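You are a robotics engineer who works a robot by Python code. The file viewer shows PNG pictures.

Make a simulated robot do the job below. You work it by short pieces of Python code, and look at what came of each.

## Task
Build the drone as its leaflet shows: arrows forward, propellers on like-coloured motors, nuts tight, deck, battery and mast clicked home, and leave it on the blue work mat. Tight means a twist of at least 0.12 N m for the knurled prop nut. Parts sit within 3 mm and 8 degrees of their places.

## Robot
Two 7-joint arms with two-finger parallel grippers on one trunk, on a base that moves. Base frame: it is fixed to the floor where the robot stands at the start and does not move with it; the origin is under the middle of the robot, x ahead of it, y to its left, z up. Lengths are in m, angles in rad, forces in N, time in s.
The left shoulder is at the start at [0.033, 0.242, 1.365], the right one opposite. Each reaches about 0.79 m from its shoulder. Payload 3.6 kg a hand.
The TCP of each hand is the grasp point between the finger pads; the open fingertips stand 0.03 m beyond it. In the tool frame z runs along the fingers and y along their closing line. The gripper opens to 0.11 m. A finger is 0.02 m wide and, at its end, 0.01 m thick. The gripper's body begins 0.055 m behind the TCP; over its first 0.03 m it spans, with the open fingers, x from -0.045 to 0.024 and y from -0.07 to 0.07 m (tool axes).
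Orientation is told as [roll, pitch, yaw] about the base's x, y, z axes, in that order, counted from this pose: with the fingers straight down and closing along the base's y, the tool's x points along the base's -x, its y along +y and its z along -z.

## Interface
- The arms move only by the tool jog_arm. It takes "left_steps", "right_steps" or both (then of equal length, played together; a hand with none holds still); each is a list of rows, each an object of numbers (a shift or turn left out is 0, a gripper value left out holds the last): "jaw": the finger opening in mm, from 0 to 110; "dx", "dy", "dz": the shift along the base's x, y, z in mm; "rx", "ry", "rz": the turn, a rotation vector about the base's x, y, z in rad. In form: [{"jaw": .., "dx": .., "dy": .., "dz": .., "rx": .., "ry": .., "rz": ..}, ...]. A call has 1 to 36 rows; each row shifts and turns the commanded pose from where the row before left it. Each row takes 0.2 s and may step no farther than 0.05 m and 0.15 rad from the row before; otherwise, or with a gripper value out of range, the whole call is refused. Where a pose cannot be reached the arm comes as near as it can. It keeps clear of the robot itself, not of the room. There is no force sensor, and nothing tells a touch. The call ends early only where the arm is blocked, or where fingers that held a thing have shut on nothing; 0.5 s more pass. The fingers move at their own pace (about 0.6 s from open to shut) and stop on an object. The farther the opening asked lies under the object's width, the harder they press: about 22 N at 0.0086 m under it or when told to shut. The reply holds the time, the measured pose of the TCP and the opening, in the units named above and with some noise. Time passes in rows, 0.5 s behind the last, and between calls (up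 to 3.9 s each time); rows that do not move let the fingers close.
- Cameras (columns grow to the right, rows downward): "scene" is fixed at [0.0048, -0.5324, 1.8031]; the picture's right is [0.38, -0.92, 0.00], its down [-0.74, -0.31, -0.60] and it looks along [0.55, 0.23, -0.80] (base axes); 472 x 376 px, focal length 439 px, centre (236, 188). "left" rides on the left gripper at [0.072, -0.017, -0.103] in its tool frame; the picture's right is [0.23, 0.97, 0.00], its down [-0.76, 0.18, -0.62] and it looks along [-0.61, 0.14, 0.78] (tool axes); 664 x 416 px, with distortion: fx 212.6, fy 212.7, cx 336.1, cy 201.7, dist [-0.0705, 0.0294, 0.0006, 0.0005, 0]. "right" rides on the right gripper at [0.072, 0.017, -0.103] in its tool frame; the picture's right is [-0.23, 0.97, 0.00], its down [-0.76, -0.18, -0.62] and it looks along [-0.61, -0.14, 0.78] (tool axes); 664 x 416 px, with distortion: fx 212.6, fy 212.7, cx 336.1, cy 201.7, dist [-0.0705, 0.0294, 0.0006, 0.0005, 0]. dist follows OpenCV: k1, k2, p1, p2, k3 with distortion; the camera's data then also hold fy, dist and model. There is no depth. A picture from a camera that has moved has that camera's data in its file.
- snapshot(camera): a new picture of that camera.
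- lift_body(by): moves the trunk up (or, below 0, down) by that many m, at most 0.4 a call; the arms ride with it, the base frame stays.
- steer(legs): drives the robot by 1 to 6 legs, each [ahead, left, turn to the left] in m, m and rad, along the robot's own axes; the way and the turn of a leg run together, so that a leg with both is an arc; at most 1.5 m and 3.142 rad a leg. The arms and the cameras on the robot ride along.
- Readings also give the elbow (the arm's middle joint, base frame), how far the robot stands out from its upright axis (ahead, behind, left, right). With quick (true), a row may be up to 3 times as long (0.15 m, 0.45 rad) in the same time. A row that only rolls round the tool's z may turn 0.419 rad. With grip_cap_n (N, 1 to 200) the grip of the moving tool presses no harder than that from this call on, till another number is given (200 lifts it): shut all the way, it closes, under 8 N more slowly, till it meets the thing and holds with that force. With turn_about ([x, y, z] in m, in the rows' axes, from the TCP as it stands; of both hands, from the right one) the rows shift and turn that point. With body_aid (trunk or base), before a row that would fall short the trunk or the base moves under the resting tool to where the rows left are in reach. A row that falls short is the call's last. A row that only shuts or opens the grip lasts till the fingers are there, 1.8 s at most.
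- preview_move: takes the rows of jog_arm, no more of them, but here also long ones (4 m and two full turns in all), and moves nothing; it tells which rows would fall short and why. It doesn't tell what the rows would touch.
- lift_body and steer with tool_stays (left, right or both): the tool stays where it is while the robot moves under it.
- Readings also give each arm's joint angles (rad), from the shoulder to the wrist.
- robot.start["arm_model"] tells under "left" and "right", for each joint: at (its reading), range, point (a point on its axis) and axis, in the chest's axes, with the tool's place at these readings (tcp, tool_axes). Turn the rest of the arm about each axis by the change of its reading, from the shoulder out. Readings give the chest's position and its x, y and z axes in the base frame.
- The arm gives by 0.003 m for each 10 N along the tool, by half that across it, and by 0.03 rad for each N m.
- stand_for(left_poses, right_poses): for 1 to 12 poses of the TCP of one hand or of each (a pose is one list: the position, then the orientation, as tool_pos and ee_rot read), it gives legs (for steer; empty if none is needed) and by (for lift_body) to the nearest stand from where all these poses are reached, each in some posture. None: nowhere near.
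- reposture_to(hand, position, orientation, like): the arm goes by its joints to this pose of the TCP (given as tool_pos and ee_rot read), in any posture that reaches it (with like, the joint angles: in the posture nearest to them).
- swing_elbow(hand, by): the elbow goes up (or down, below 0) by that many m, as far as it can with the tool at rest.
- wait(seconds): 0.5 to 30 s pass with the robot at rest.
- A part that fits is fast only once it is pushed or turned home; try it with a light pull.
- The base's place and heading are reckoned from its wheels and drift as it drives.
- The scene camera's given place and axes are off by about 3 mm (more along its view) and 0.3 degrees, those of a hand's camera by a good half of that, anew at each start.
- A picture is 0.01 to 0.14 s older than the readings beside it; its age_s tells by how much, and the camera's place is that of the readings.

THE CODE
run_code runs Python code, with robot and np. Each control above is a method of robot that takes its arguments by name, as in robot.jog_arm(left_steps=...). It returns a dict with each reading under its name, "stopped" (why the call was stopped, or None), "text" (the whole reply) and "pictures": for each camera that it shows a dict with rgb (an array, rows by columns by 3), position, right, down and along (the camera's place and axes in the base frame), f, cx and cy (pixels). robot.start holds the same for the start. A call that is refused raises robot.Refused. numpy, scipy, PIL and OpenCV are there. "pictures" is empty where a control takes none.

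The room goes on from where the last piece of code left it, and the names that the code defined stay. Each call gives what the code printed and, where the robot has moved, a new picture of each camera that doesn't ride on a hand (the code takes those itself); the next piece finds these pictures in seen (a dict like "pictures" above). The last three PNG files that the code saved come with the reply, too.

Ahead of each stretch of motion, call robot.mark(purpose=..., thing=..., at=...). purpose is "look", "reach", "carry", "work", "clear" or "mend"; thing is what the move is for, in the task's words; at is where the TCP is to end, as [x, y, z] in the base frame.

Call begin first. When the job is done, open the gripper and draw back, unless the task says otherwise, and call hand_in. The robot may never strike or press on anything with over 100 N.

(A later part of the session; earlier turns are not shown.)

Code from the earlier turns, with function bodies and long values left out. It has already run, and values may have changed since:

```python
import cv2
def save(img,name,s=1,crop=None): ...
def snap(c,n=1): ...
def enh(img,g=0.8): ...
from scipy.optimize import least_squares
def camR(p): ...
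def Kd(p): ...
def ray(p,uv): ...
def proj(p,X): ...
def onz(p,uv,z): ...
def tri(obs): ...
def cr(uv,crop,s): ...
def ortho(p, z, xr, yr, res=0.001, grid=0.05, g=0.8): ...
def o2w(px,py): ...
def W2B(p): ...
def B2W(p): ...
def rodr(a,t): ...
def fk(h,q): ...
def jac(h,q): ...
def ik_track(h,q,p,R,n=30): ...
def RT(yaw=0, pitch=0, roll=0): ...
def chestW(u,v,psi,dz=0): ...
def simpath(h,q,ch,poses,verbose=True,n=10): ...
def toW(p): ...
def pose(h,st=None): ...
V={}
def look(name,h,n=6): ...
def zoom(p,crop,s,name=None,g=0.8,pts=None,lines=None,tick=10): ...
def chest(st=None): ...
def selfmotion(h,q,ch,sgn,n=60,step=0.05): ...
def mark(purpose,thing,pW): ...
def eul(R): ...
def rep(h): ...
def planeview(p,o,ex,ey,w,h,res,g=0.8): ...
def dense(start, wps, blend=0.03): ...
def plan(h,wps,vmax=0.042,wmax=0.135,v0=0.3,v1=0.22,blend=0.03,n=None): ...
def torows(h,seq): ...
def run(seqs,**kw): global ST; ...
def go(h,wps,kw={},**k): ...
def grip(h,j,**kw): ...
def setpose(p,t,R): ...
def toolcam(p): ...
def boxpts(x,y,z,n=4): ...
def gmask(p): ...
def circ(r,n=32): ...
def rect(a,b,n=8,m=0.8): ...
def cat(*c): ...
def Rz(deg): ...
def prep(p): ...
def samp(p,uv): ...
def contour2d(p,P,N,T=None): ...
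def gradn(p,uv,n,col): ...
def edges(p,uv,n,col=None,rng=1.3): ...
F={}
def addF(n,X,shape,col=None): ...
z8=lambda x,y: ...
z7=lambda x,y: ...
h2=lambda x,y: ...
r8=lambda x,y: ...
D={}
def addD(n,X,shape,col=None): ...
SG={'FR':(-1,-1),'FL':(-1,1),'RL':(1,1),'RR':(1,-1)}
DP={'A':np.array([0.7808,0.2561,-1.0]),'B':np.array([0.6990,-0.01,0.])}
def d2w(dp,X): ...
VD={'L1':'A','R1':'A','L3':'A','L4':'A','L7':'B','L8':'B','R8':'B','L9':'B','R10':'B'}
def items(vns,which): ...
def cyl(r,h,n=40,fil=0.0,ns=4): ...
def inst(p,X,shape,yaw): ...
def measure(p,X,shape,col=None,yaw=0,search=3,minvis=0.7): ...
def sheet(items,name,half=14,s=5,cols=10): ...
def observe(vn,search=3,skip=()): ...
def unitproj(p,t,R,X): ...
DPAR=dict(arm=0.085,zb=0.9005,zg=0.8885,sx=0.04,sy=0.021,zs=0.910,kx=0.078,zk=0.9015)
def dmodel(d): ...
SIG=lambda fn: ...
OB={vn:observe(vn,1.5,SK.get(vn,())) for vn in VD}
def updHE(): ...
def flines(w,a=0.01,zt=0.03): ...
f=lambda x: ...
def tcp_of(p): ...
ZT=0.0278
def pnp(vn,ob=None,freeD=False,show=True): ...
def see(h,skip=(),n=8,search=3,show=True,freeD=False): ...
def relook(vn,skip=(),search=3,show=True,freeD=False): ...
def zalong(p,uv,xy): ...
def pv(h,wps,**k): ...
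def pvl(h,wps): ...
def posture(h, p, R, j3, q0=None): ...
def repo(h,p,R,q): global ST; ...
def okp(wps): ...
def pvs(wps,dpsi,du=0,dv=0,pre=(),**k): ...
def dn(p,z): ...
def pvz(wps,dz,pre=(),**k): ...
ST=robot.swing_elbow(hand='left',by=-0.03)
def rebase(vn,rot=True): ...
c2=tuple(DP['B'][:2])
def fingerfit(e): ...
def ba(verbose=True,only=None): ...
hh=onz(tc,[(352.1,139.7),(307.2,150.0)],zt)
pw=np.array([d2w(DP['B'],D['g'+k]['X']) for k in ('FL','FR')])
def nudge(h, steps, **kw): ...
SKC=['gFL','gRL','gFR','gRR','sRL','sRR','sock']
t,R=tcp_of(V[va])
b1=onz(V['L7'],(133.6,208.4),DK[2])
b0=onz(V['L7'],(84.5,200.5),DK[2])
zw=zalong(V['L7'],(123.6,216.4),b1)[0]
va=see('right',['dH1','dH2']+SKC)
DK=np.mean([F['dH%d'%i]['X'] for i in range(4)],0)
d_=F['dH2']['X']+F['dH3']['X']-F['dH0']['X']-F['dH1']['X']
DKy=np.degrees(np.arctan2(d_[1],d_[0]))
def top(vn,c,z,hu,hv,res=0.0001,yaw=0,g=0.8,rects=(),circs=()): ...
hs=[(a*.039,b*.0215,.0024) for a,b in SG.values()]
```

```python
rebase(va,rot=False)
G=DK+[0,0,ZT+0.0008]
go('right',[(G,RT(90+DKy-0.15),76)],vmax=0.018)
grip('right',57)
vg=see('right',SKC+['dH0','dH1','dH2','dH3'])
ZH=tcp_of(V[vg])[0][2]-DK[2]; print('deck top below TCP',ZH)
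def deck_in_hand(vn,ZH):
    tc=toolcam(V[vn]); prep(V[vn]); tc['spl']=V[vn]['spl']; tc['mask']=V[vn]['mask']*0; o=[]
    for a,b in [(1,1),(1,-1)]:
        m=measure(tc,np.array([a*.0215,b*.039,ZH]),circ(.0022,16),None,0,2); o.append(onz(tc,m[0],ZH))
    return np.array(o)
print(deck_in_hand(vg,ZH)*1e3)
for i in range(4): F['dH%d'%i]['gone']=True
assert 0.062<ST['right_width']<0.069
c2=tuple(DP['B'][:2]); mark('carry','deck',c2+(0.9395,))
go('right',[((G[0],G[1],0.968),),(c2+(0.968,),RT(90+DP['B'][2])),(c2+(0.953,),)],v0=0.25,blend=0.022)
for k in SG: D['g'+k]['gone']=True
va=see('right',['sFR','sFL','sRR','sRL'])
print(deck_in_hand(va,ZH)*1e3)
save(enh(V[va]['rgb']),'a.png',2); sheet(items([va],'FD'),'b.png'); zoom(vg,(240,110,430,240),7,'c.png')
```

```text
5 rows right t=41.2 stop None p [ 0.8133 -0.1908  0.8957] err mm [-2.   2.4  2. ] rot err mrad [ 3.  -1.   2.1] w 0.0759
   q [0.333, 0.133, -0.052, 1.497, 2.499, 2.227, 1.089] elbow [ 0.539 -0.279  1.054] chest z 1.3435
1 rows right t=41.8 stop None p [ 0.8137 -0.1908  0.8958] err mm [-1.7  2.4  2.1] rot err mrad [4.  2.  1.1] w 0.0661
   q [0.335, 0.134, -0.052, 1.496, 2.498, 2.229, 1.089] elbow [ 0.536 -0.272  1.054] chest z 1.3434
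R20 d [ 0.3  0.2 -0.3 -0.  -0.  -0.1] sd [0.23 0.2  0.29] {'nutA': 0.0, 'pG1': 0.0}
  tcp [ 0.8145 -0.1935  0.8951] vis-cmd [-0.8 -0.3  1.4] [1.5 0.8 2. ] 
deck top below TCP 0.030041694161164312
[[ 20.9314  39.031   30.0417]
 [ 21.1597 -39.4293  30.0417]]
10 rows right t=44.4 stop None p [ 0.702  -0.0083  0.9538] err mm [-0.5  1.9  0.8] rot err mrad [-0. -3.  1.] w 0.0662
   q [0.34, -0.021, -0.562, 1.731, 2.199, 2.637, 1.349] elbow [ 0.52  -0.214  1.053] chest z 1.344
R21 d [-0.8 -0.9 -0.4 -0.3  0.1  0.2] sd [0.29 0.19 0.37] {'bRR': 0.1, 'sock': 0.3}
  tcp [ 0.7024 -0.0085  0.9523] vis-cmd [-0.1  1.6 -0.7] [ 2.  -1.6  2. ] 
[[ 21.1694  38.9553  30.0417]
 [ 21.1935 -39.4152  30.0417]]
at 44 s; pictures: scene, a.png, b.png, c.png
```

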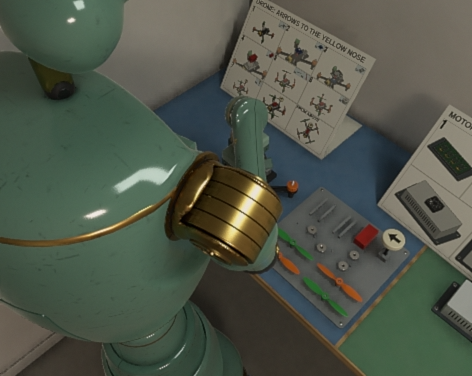

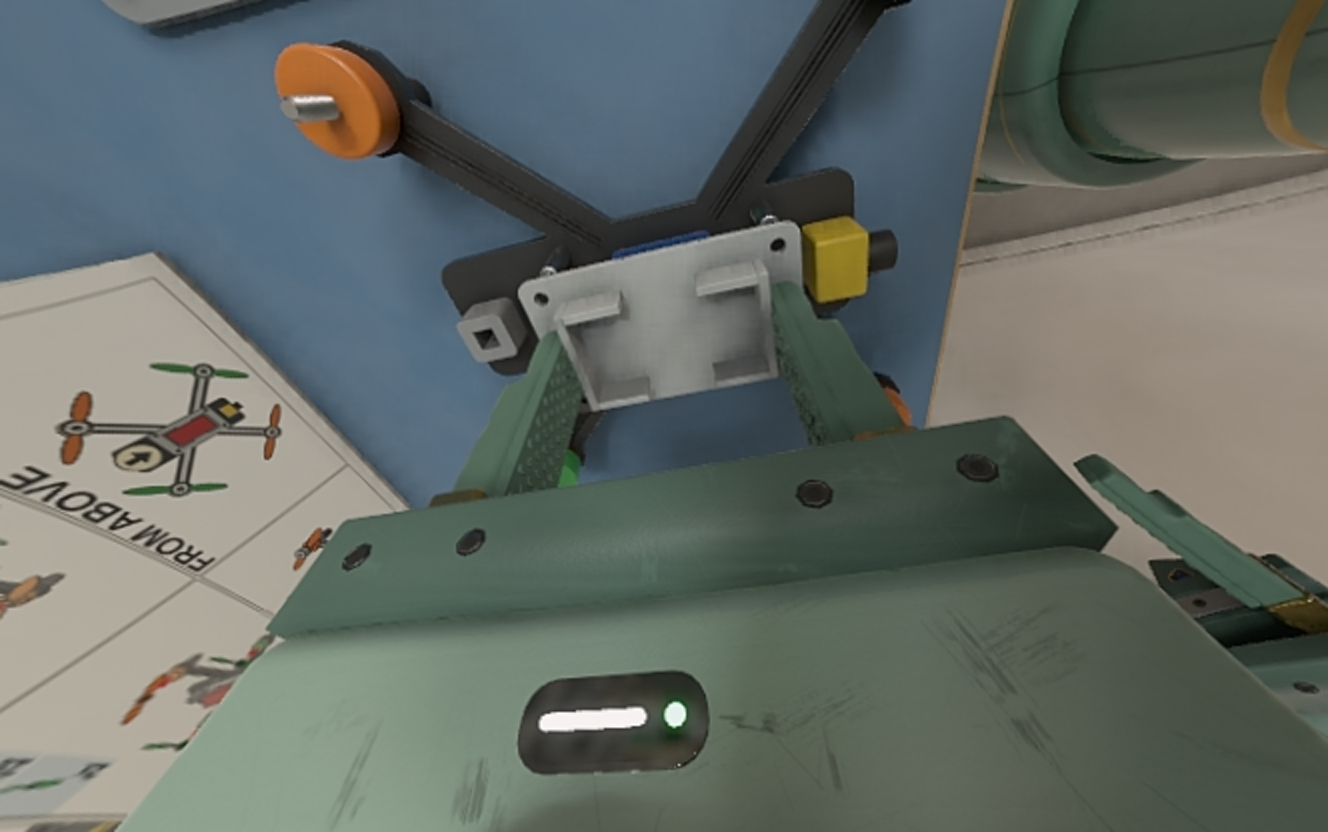

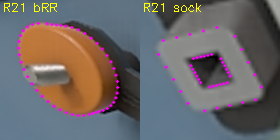

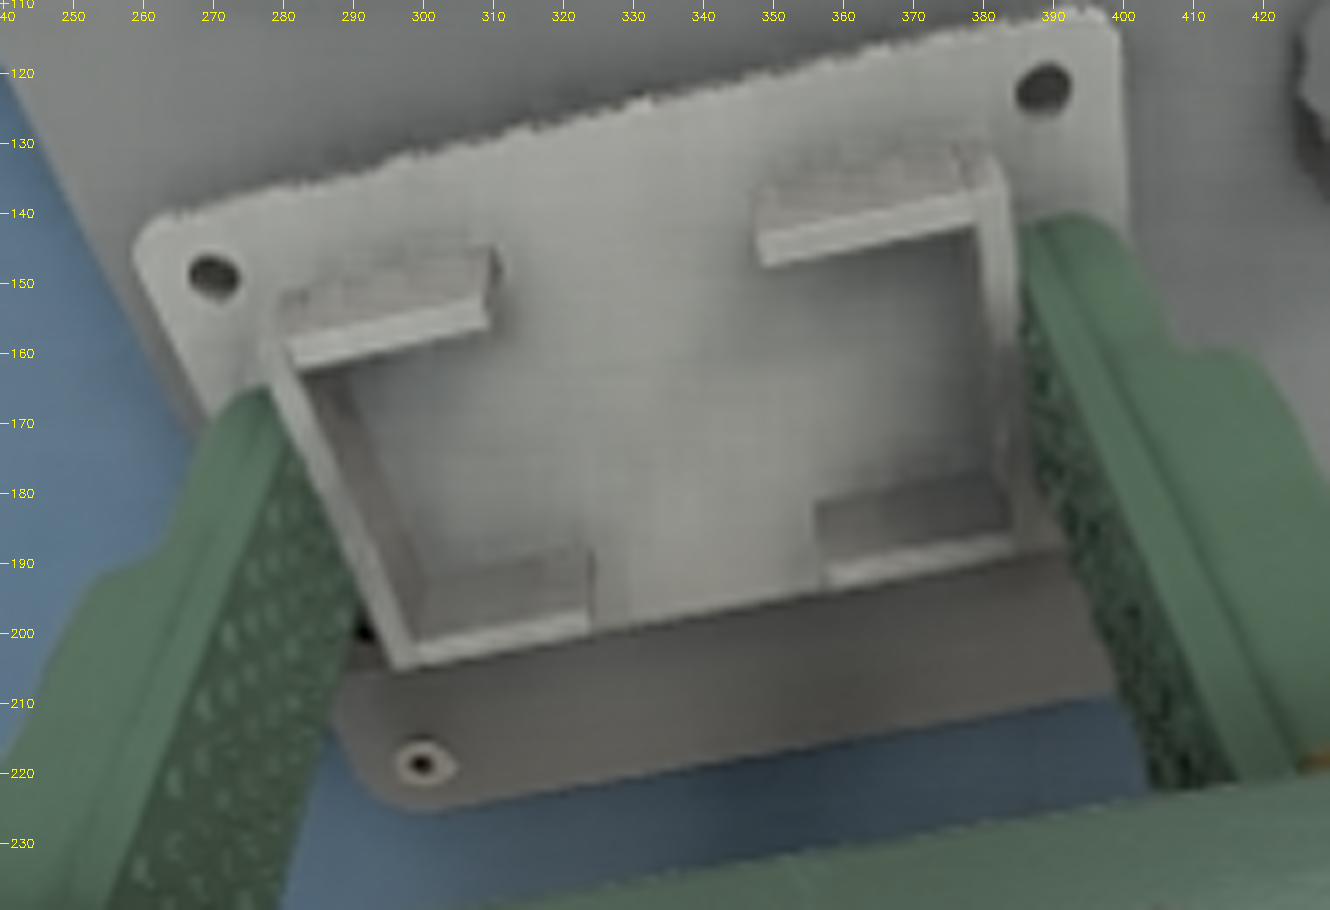

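```python
def box(a,b,h,fil=0.0,n=8,m=0.75):
    def f(p,X,yaw):
        P,N=rect(a,b,n,m); R=Rz(yaw); P=P@R.T; N=N@R.T; d=p['position']-X; T=np.cross([0,0,1.],N)
        s=np.sum(N*(d-P),1); vis=s>0; P[vis,2]=-h
        ang=np.arctan2(-s,d[2]-P[:,2])
        P=P+N*(fil*(np.cos(ang)-1))[:,None]; P[:,2]+=np.where(vis,fil+fil*np.sin(ang),-fil+fil*np.sin(ang))
        return X+P,N,T
    return f
YEL=(1,.85,-.5)
nv=['L3','L4','L7','L8','R15','R16','R21']
def fitshape(vns,mk,x0,col,iters=4,rng=2.5,prior=None):
    x=np.array(x0,float)
    for it in range(iters):
        data=[]
        for vn in vns:
            p=V[vn] if isinstance(vn,str) else vn; prep(p); uv,n,ok=contour2d(p,*mk(vn,x)); e,st=edges(p,uv,n,col,rng if it<iters-2 else 1.2); data.append((vn,p,uv+e[:,None]*n,n,np.minimum(st/15,1)*ok))
        f=lambda y:np.concatenate([np.sum((proj(p,mk(vn,y)[0])-q)*n,1)*w for vn,p,q,n,w in data]+[(y-np.array(x0))*0.25/(np.array(prior) if prior is not None else 10)])
        s=least_squares(f,x,loss='cauchy',f_scale=0.3); x=s.x
    r=np.abs(s.fun[:-len(x)]); r=r[r>0]
    return x,round(float(np.median(r)),2),np.sqrt(np.diag(np.linalg.pinv(s.jac.T@s.jac))).round(2)*0.3
X,e=tri([(V['L8'],h2(656,107)),(V['R21'],h2(843,263)),(V['R16'],h2(609,126))]); print((X-[*DP['B'][:2],0]),e)
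mk=lambda vn,x:box(x[2]*1e-3,x[3]*1e-3,x[4]*1e-3,0.002)(V[vn],d2w(DP[VD[vn]],[x[0]*1e-3,0,x[1]*1e-3]),DP[VD[vn]][2])
x,r,sd=fitshape(nv,mk,[(X[0]-DP['B'][0])*1e3,X[2]*1e3,10,11,20],YEL,6,3); print(x,r,sd)
DPAR.update(nx=x[0]*1e-3,zn=x[1]*1e-3); addD('nose',(x[0]*1e-3,0,x[1]*1e-3),box(x[2]*1e-3,x[3]*1e-3,x[4]*1e-3,0.002),YEL)
_dm=dmodel
def dmodel(d):
    o=_dm(d); o['nose']=np.array([d['nx'],0,d['zn']]); return o
for vn in nv+['R8']: OB[vn]['nose']=measure(V[vn],d2w(DP[VD[vn]],D['nose']['X']),D['nose']['shape'],YEL,DP[VD[vn]][2],1.5)
OB.pop(vg)
ba(only=nv); sheet([i for i in items(nv+['R8'],'D') if i[1]=='nose'],'b.png')
hd=deck_in_hand(va,ZH); t,R=tcp_of(V[va]); pw=np.array([d2w(DP['B'],D['s'+k]['X']) for k in ('FR','RR')]); print(t,'posts-holes',(pw-t-hd@R.T)*1e3)
zoom(va,(245,90,415,165),8,'a.png',0.6,lines=[q+circ(.0036)[0] for q in pw]+[q+circ(.0036)[0]-[0,0,.022] for q in pw])
```

```text
[-0.0638 -0.0001  0.9043] [-1.9129 -1.2621 -1.1318  1.3187  0.4872 -0.4123]
[-63.5703 906.457    9.4538  12.0465  21.575 ] 0.14 [0.027 0.141 0.03  0.036 0.345]
L3 d [ 0.6  0.4 -0.8  0.1  0.  -0.1] n 11 med 0.21 {}
L4 d [-0.6 -0.   0.1 -0.1 -0.2  0.2] n 6 med 0.10 {'gFR': 0.5}
L7 d [ 0.2  0.1 -0.5  0.2  0.1 -0.9] n 9 med 0.12 {'gRR': 0.5}
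L8 d [ 0.8  0.3  1.7 -0.1 -0.3  0.5] n 20 med 0.20 {'pG1': 0.5, 'gFR': 0.7}
R15 d [ 0.3 -0.9  0.1  0.2  0.1 -0. ] n 9 med 0.11 {}
R16 d [ 0.   1.4  0.4  0.5 -0.   0.8] n 12 med 0.20 {'sFR': 0.8}
R21 d [-0.7 -0.7 -0.4 -0.2  0.   0.4] n 3 med 0.11 {}
{'left': array([-1.7 ,  1.64, -1.6 , -1.5 , -0.65,  1.58]), 'right': array([-2.29, -0.01,  1.56, -0.41, -0.79, -0.58])}
{'arm': 0.0852, 'zb': 0.9024, 'zg': 0.8899, 'sx': 0.039, 'sy': 0.0215, 'zs': 0.9082, 'kx': 0.0782, 'zk': 0.9003, 'nx': -0.0636, 'zn': 0.9065}
{'A': array([ 0.7841,  0.2582, -1.2333]), 'B': array([ 0.7026, -0.0099, -0.3939])}
{'nutA': [0.7393, -0.2077, 0.868], 'nutB': [0.7167, -0.2554, 0.868], 'nutC': [0.7148, -0.3211, 0.868], 'nutD': [0.7566, -0.3227, 0.868], 'pG1': [0.674, -0.2009, 0.8771], 'pO1': [0.6241, -0.2004, 0.8772], 'pO2': [0.6728, -0.341, 0.8771], 'pG2': [0.6229, -0.3405, 0.8771]}
[ 0.7025 -0.0084  0.9523] posts-holes [[ -0.1056  -1.849  -14.0066]
 [ -0.3717  -1.9909 -14.1398]]
at 44 s; pictures: b.png, a.png
```

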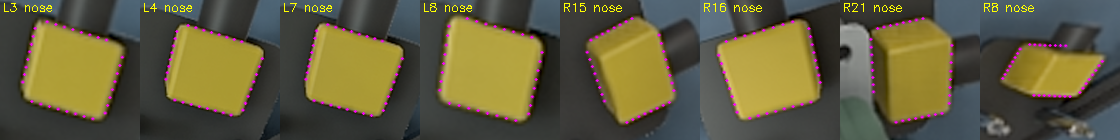

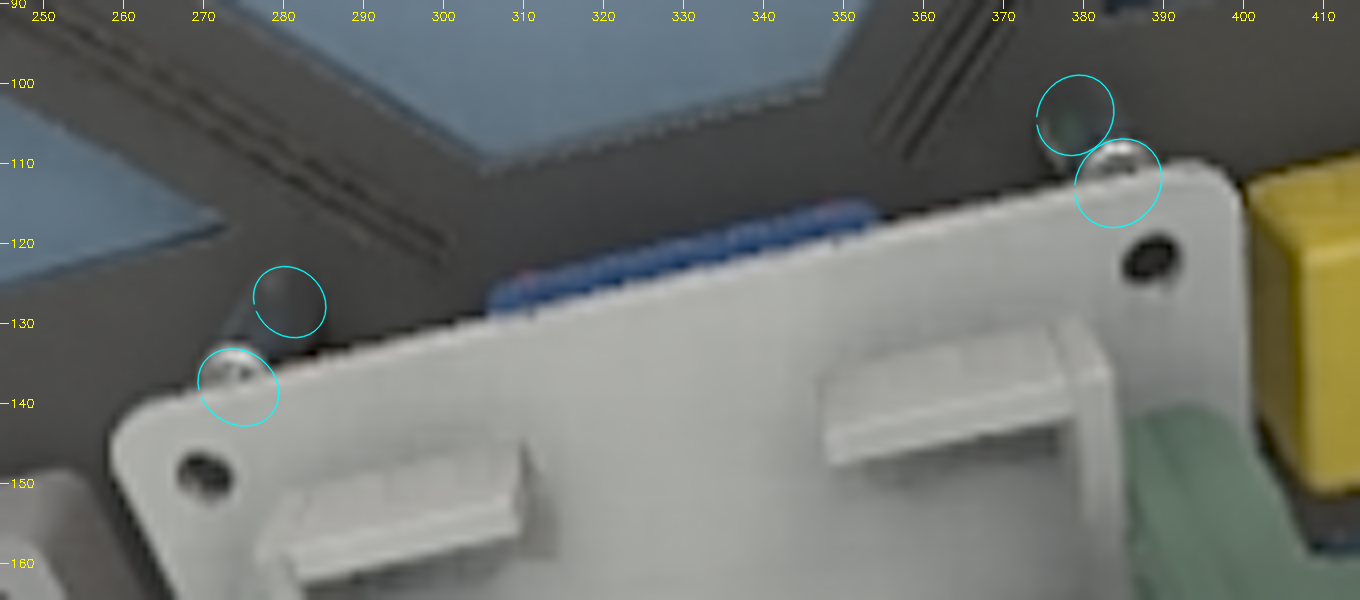

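```python
SKS=['sFR','sFL','sRR','sRL']
def deckoff(vn):
    hd=deck_in_hand(vn,ZH); t,R=tcp_of(V[vn]); print('in hand',(hd[:,:2]*1e3).round(2).tolist(),'posts-holes',((pw-t-hd@R.T)*1e3).round(2).tolist())
nudge('right',[(-0.25,-1.9,-1.5,-0.1),(0,0,-1.5)])
va=see('right',SKS); deckoff(va)
zoom(va,(245,90,415,165),8,'a.png',0.6)
```

```text
2 rows right t=45.1 stop None p [ 0.7021 -0.0091  0.9509] err mm [-0.2  2.9  0.9] rot err mrad [ 2.  -1.   2.8] w 0.0662
   q [0.333, -0.023, -0.553, 1.73, 2.203, 2.625, 1.347] elbow [ 0.52  -0.217  1.052] chest z 1.344
R22 d [ 0.4 -0.4 -0.6 -0.2 -0.1  0.4] sd [0.19 0.16 0.16] {'bRR': 0.1, 'sock': 0.2, 'nose': 0.0}
  tcp [ 0.7029 -0.0101  0.9498] vis-cmd [ 0.7  2.  -0.2] [ 2.  -1.1  3.5] 
in hand [[21.2, 39.02], [21.22, -39.37]] posts-holes [[-0.41, -0.14, -11.56], [-0.72, -0.27, -11.65]]
at 45 s; pictures: scene, a.png
```

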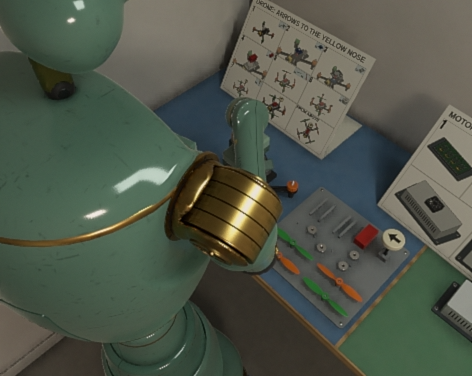

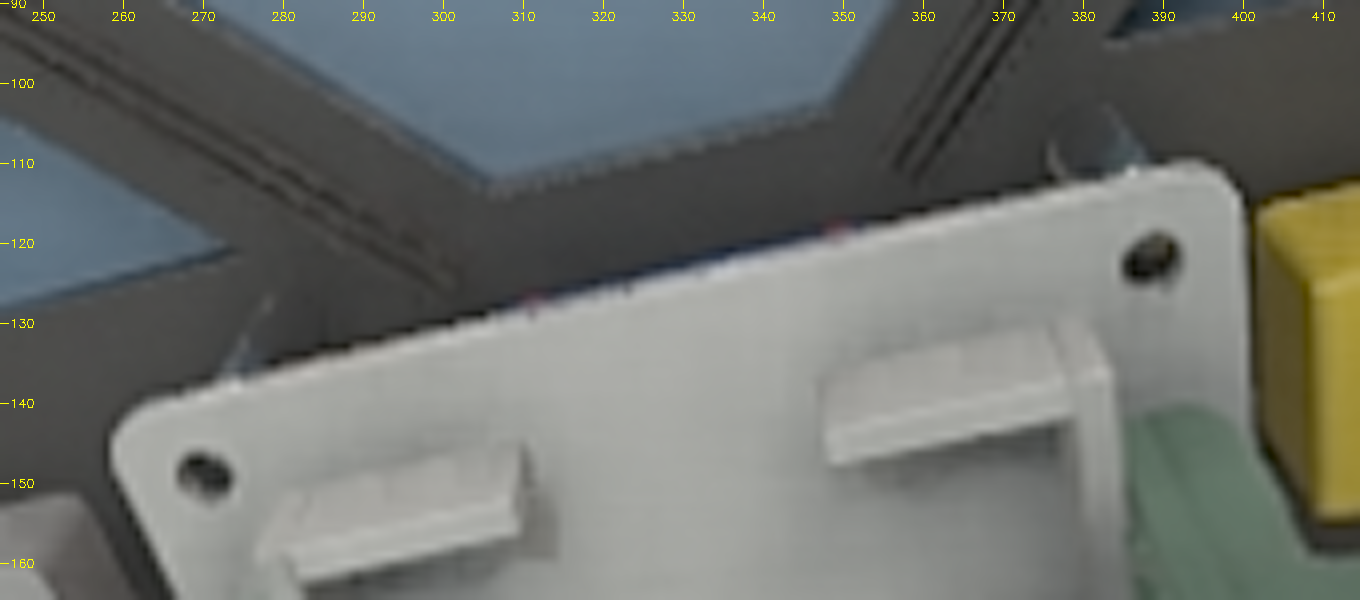

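```python
nudge('right',[(-0.45,-0.2,-1.5),(0,0,-2.5),(0,0,-2.5),(0,0,-2.5)])
va=see('right',SKS); deckoff(va)
SKL=list(F)+[k for k in D if k not in('bFL','bRL','nose')]
vl=see('left',SKL)
zoom(va,(245,90,415,165),8,'a.png',0.6); save(zoom(vl,(280,110,390,190),10)[::-1,::-1],'c.png')
```

```text
4 rows right t=46.3 stop None p [ 0.7023 -0.0089  0.9427] err mm [0.5 3.3 1.7] rot err mrad [ 2.  -1.   2.8] w 0.0662
   q [0.307, -0.044, -0.529, 1.716, 2.208, 2.569, 1.358] elbow [ 0.509 -0.211  1.05 ] chest z 1.344
R23 d [ 0.1  0.2 -0.9 -0.1 -0.1  0.6] sd [0.18 0.16 0.15] {'bRR': 0.1, 'sock': 0.1, 'nose': 0.1}
  tcp [ 0.7023 -0.0105  0.9414] vis-cmd [0.5 1.7 0.4] [ 2.7 -1.   4.1] 
in hand [[20.78, 38.97], [20.85, -39.28]] posts-holes [[0.14, -0.1, -3.09], [-0.02, -0.22, -3.17]]
L12 d [ 1.1  1.5 -1.5  0.2  0.2  0.3] sd [0.85 0.74 0.31] {'bFL': 0.1, 'nose': 5.3}
  tcp [0.5411 0.1488 0.9385] vis-cmd [ 1.4  0.5 -0.1] [-1.5  0.4  1.3]
at 46 s; pictures: scene, a.png, c.png
```

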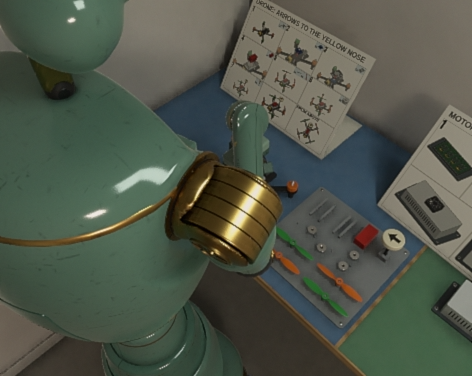

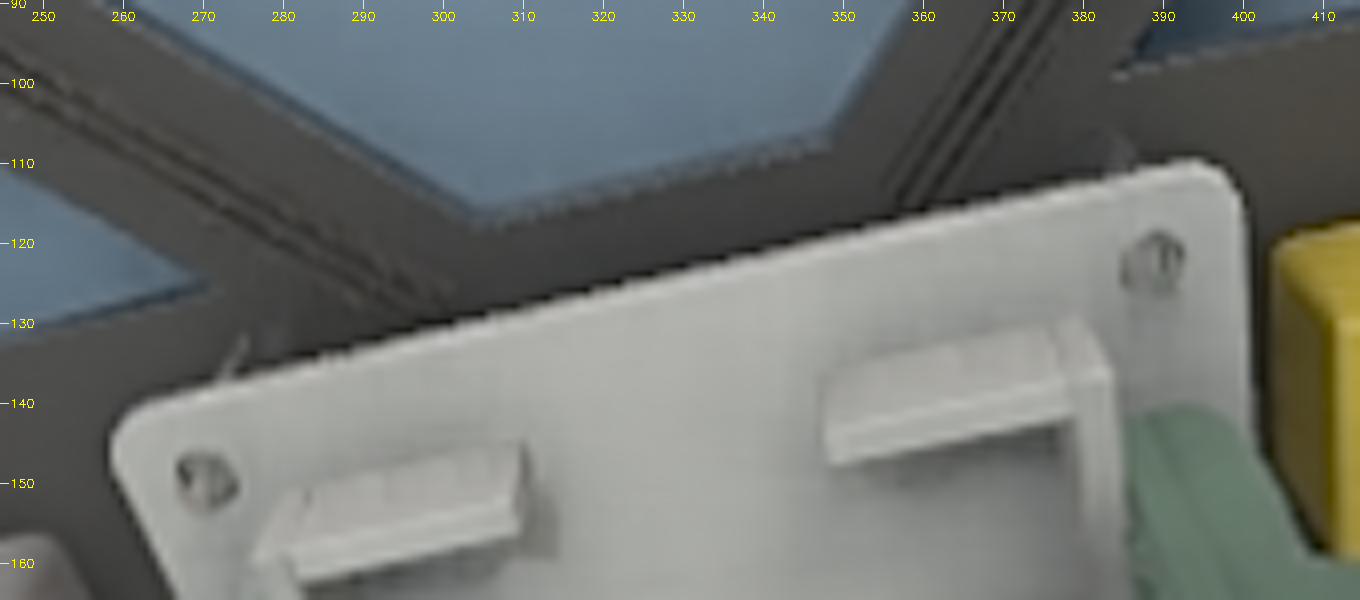

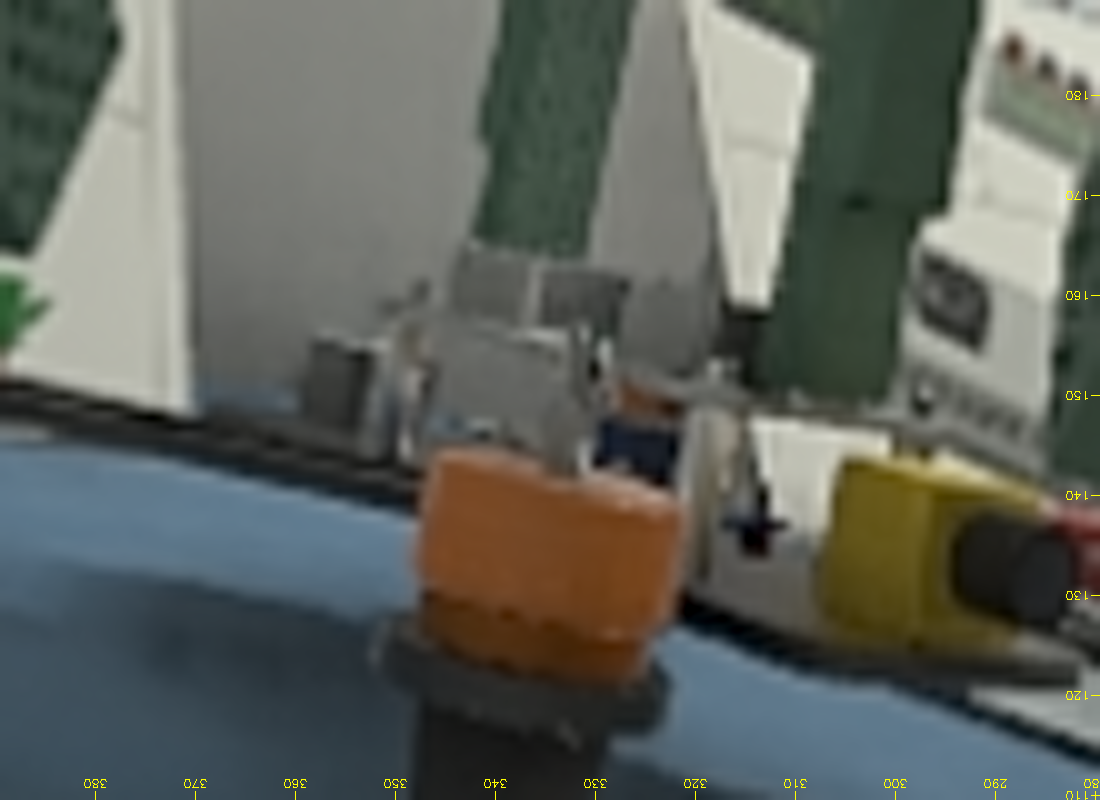

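```python
mark('work','deck',c2+(0.94,))
nudge('right',[(0,0,-2.5),(0,0,-2.5),(0,0,-2.5)])
va=see('right',SKS); deckoff(va)
vl=see('left',SKL+['nose'])
zoom(va,(245,90,415,165),8,'a.png',0.6); save(zoom(vl,(280,110,390,190),10)[::-1,::-1],'c.png')
```

```text
3 rows right t=47.2 stop None p [ 0.7022 -0.0089  0.9426] err mm [0.4 3.3 9.1] rot err mrad [ 3.  -1.   2.8] w 0.0662
   q [0.305, -0.051, -0.522, 1.709, 2.206, 2.56, 1.356] elbow [ 0.508 -0.21   1.053] chest z 1.3439
R24 d [ 0.1 -0.5  0.4 -0.2 -0.1  0.6] sd [0.18 0.16 0.15] {'bRR': 0.2, 'sock': 0.1, 'nose': 0.1}
  tcp [ 0.7022 -0.0105  0.9412] vis-cmd [0.4 1.8 7.7] [ 1.9 -4.7  3.4] 
in hand [[20.88, 39.03], [20.86, -39.27]] posts-holes [[0.24, -0.08, -2.8], [0.03, -0.24, -3.16]]
L13 d [ 1.2  1.6 -1.   0.1  0.1  0.3] sd [0.86 0.74 0.31] {'bFL': 0.1}
  tcp [0.5404 0.1479 0.9387] vis-cmd [ 0.6 -0.4  0.1] [-1.  -0.2  1.4]
at 47 s; pictures: scene, a.png, c.png
```

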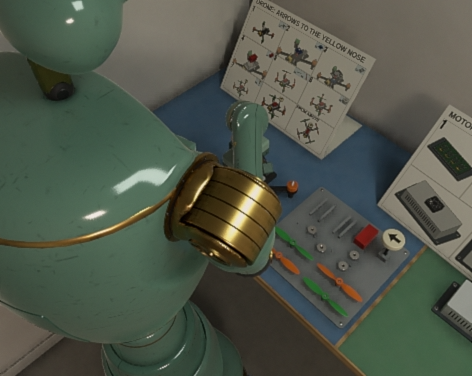

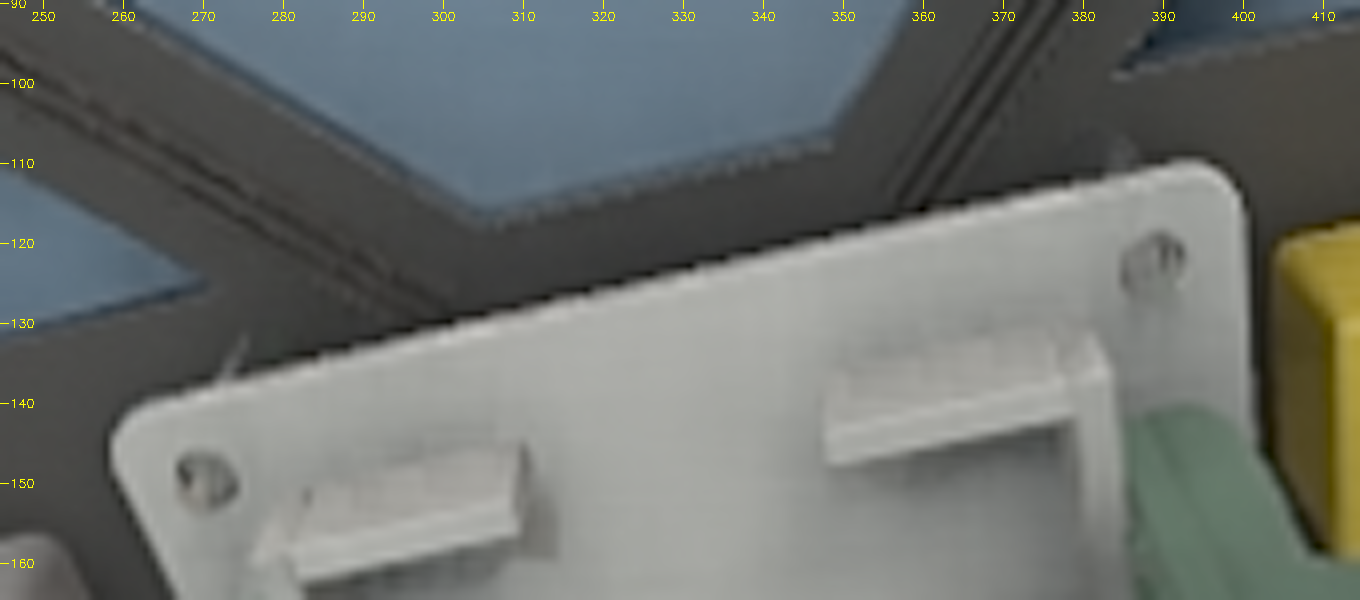

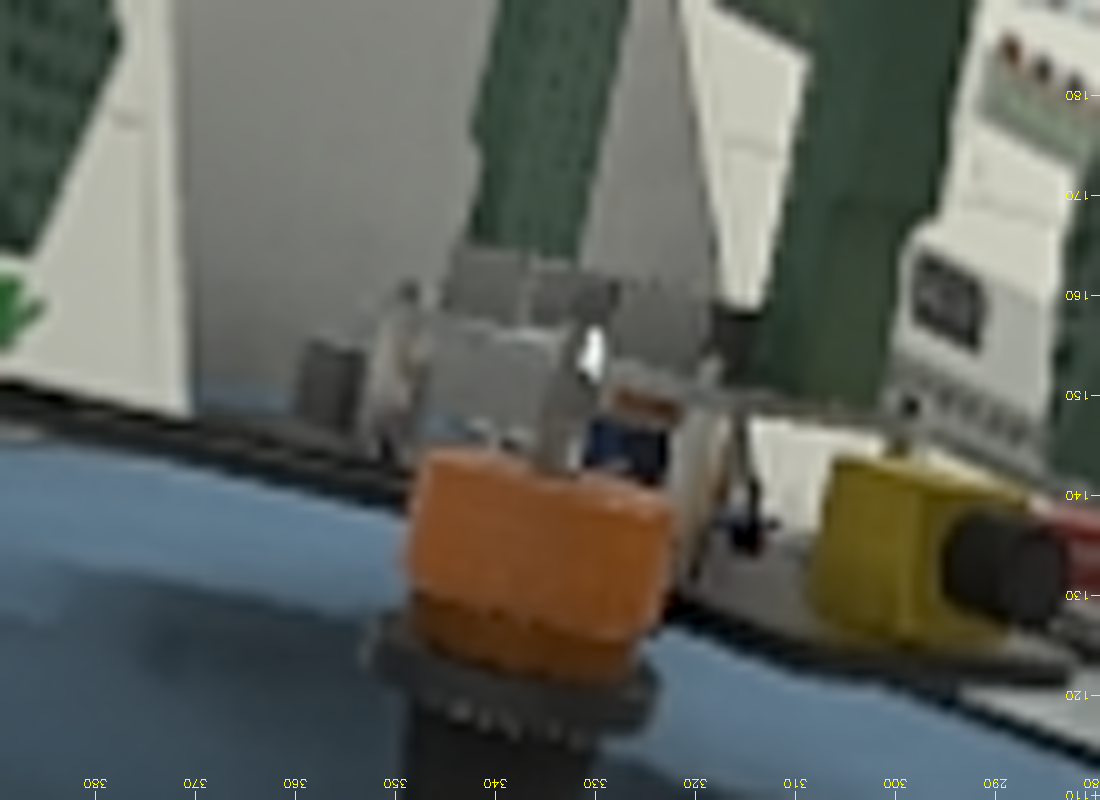

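```python
vprev=va
nudge('right',[(0,0,4),(0,0,4),(0,0,3)])
va=see('right',SKS,search=6); deckoff(va)
print({n:(OB[va][n][0]-OB[vprev][n][0]).round(2) for n in OB[va] if n in OB[vprev]})
vl=see('left',SKL+['nose'])
zoom(va,(215,80,455,200),6,'a.png',0.6); zoom(vprev,(215,80,455,200),6,'b.png',0.6); save(zoom(vl,(280,110,390,190),10)[::-1,::-1],'c.png')
```

```text
3 rows right t=48.1 stop None p [ 0.7019 -0.0102  0.9435] err mm [ 0.1  2.1 -1. ] rot err mrad [-1.   0.   4.8] w 0.0662
   q [0.309, -0.042, -0.531, 1.719, 2.196, 2.585, 1.347] elbow [ 0.51  -0.209  1.05 ] chest z 1.3437
R25 d [-0.3  1.2 -2.1  0.  -0.   0.7] sd [0.18 0.16 0.15] {'bRR': 0.1, 'sock': 0.0, 'nose': 0.2}
  tcp [ 0.7024 -0.0104  0.9413] vis-cmd [ 0.6  1.9 -3.2] [-0.2 -0.7  3.6] 
in hand [[21.36, 38.54], [20.85, -39.34]] posts-holes [[-0.36, 0.4, -3.09], [-0.15, -0.28, -3.14]]
{'bRR': array([-0.06, -0.  ]), 'sock': array([-0.03,  0.04]), 'nose': array([ 0.04, -0.13])}
L14 d [ 0.3  0.4 -0.3  0.   0.   0.1] sd [1.05 1.05 0.88] {'bFL': 4.0}
  tcp [0.54   0.1471 0.9401] vis-cmd [ 0.2 -1.2  1.4] [-3.4  3.3 -1.1]
at 48 s; pictures: scene, a.png, b.png, c.png
```

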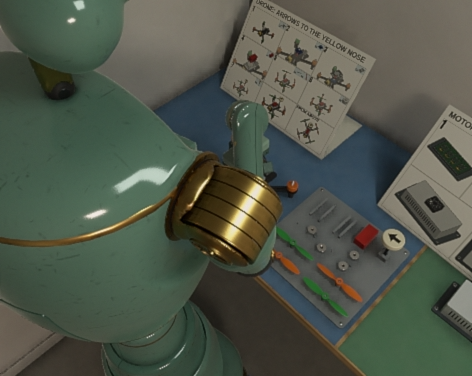

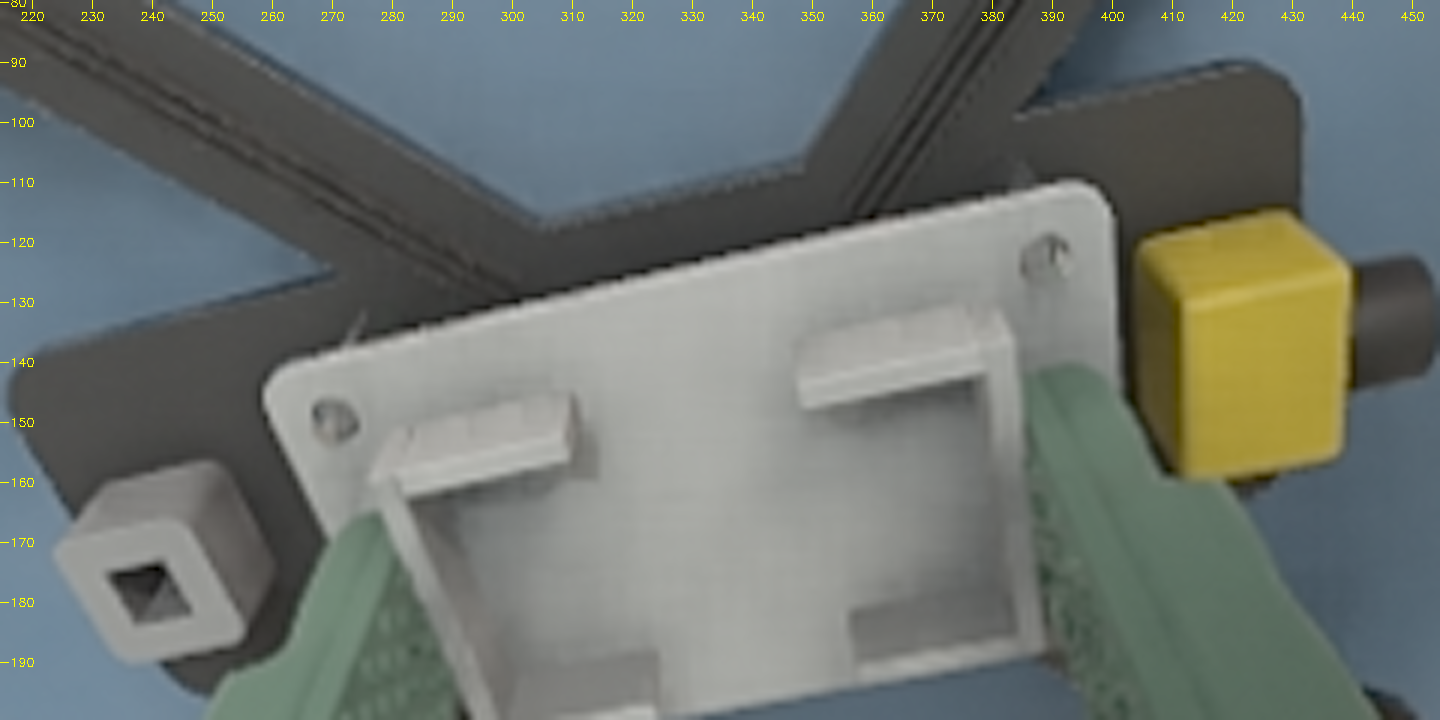

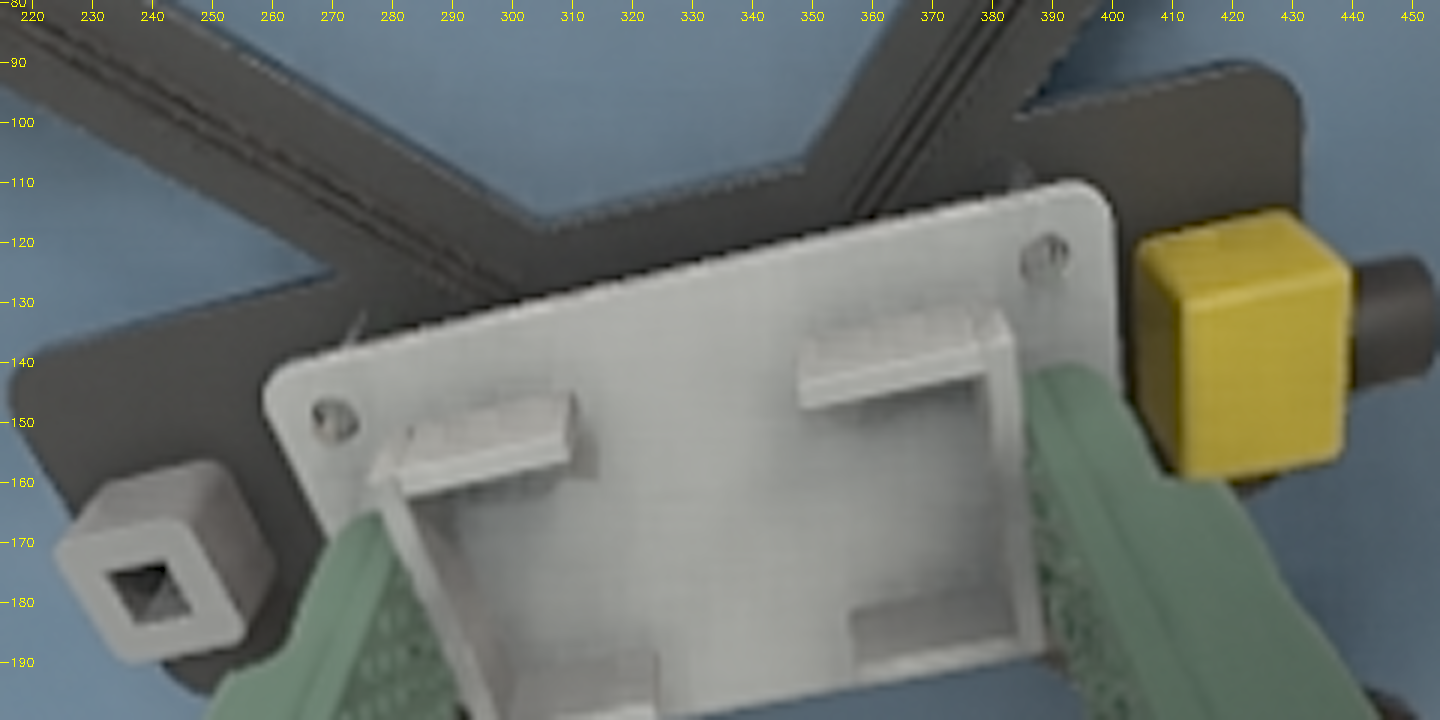

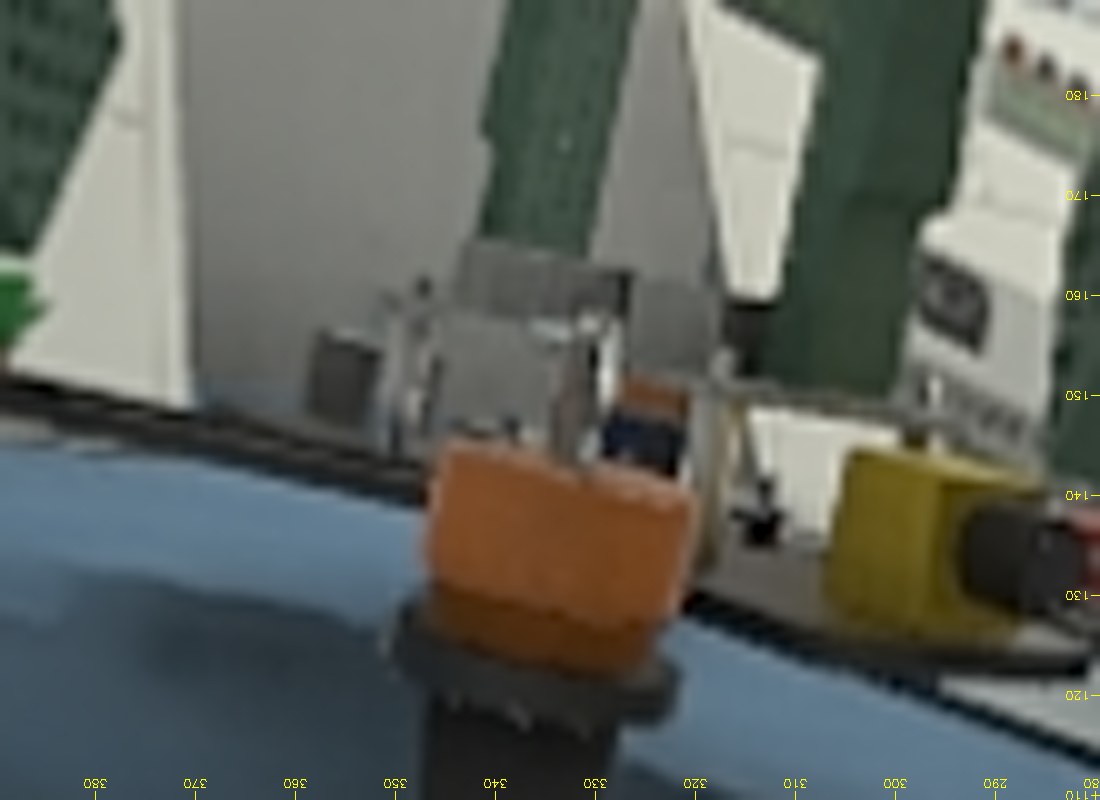

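```python
im=planeview('L7',DK+Rz(DKy)@[-0.05,0.028,0.004],Rz(DKy)@[1,0,0],[0,0,-1],0.03,0.012,0.00003)
im=np.ascontiguousarray(im.astype(np.uint8))
for k in range(12): cv2.line(im,(0,int(k/0.03)),(40,int(k/0.03)),(255,255,0),1); cv2.putText(im,str(4-k),(44,int(k/0.03)+4),0,0.4,(255,255,0),1); cv2.line(im,(500,int(k/0.03)),(520,int(k/0.03)),(255,255,0),1)
save(im,'a.png')
RED=(1,-.7,-.7)
def box(a,b,h,fil=0.0,n=8,m=0.75,vert=True):
    def f(p,X,yaw):
        P,N=rect(a,b,n,m); R=Rz(yaw); P=P@R.T; N=N@R.T; d=p['position']-X; T=np.cross([0,0,1.],N)
        s=np.sum(N*(d-P),1); vis=s>0; P[vis,2]=-h
        ang=np.arctan2(-s,d[2]-P[:,2])
        P=P+N*(fil*(np.cos(ang)-1))[:,None]; P[:,2]+=np.where(vis,fil+fil*np.sin(ang),-fil+fil*np.sin(ang))
        return X+P,N,T
    return f
bv=['L1','R1','L8','R10','R11','R13']
mkb=lambda vn,x:box(x[4]*1e-3,x[5]*1e-3,x[6]*1e-3,0.002,10,.8)(V[vn],np.array(x[:3])*1e-3,x[3])
xb,r,sd=fitshape(bv,mkb,[813,-314,882,0,30,15,26],RED,7,4); print(xb,r,sd)
sheet([(vn,'bat',xb[:3]*1e-3,box(*xb[4:]*1e-3,0.002,10,.8),xb[3],None) for vn in bv],'b.png',30,6,3)
```

```text
[ 817.7498 -312.1875  878.3954   -0.3512   29.8009   15.0502   23.4762] 0.1 [0.039 0.03  0.093 0.099 0.039 0.03  0.186]
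at 48 s; pictures: a.png, b.png
```

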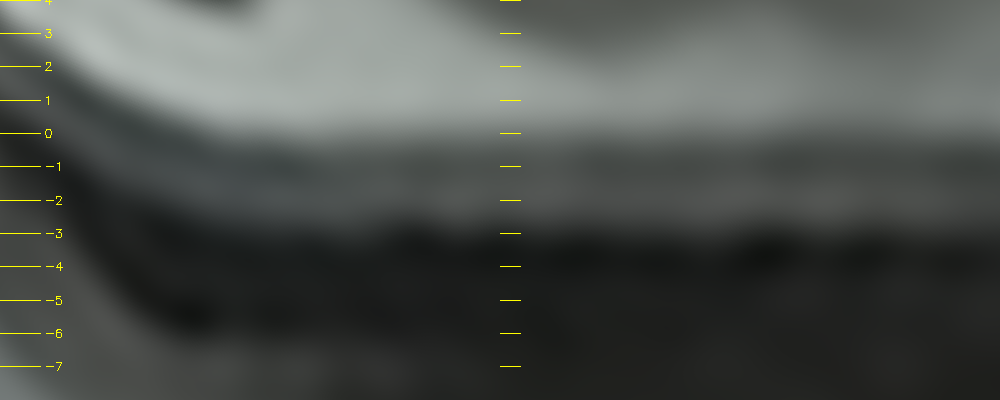

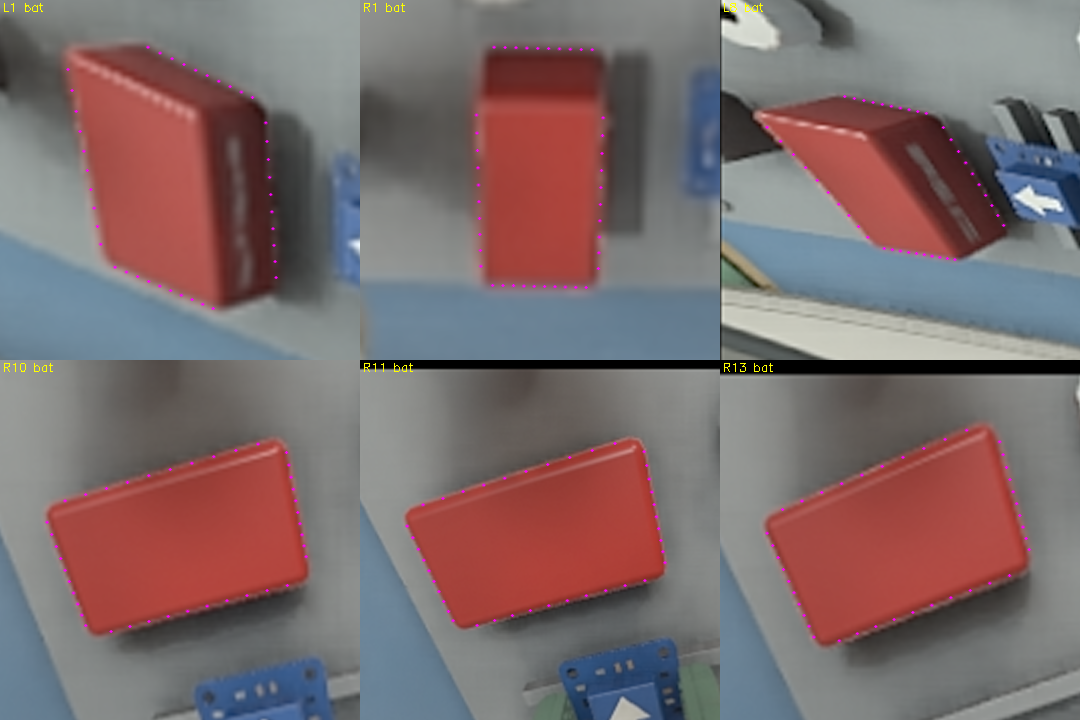

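```python
X,e=tri([(V['R1'],r8(208,745)),(V['R16'],h2(72,670))]); print('mast top',X,e)
mkm=lambda vn,x:cyl(x[3]*1e-3,x[4]*1e-3,40,0.002)(V[vn],np.array(x[:3])*1e-3,0)
xm,r,sd=fitshape(['R1','R8','R16','L1'],mkm,[*X*1e3,22,10],None,6,2.5); print(xm,r,sd)
assert xm[2]<956 and xm[1]+xm[3]<-345
nudge('right',[(0,0,-2),(0,0,-1.2)],quiet=True)
mark('clear','deck',c2+(0.97,))
grip('right',76,quiet=True)
vr=see('right',SKS); rebase(vr,False)
BT=xb[:3]*1e-3; G=BT+[0,0,0.029-0.0098]
mark('reach','battery',G)
go('right',[(c2+(0.972,),),((BT[0],BT[1],0.965),RT(90+xb[3]-0.15),74),((BT[0],BT[1],0.918),)],v0=0.3,blend=0.025)
addF('bat',BT,box(.0299,.015,.0237,0.002,10,.8),RED); F['bat']['yaw']=xb[3]
for vn in bv: OB[vn]['bat']=measure(V[vn],BT,F['bat']['shape'],RED,xb[3],1)
for k in SG: D['s'+k]['gone']=True
va=see('right',list(D))
save(enh(V[va]['rgb']),'a.png',2); sheet(items([va],'FD'),'b.png')
```

```text
mast top [ 0.8084 -0.3723  0.9434] [ 0.0541  0.3371 -0.0843 -0.2175]
[ 811.2033 -372.7657  943.7739   24.4502   13.9142] 0.18 [0.168 0.132 0.153 0.096 0.231]
R26 d [-0.4  0.1 -0.8 -0.   0.1  0. ] sd [0.26 0.18 0.3 ] {'bRR': 0.0, 'sock': 0.0}
  tcp [ 0.7018 -0.0109  0.9413] vis-cmd [-0.   1.3 -0. ] [ 1.7 -0.5  3.7] 
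12 rows right t=52.4 stop None p [ 0.8166 -0.3106  0.9198] err mm [-1.2  1.6  1.8] rot err mrad [ 3.  -0.   5.1] w 0.073
   q [0.278, 0.279, 0.171, 1.566, 2.517, 2.334, 0.799] elbow [ 0.532 -0.324  1.061] chest z 1.3437
R27 d [-1.3 -1.4 -0.4 -0.2  0.1 -0. ] sd [0.21 0.19 0.24] {'nutC': 0.1, 'nutD': 0.5, 'pO2': 0.0, 'bat': 0.8}
  tcp [ 0.8172 -0.3114  0.9176] vis-cmd [-0.6  0.8 -0.4] [1.3 0.1 4.1]
at 52 s; pictures: scene, a.png, b.png
```

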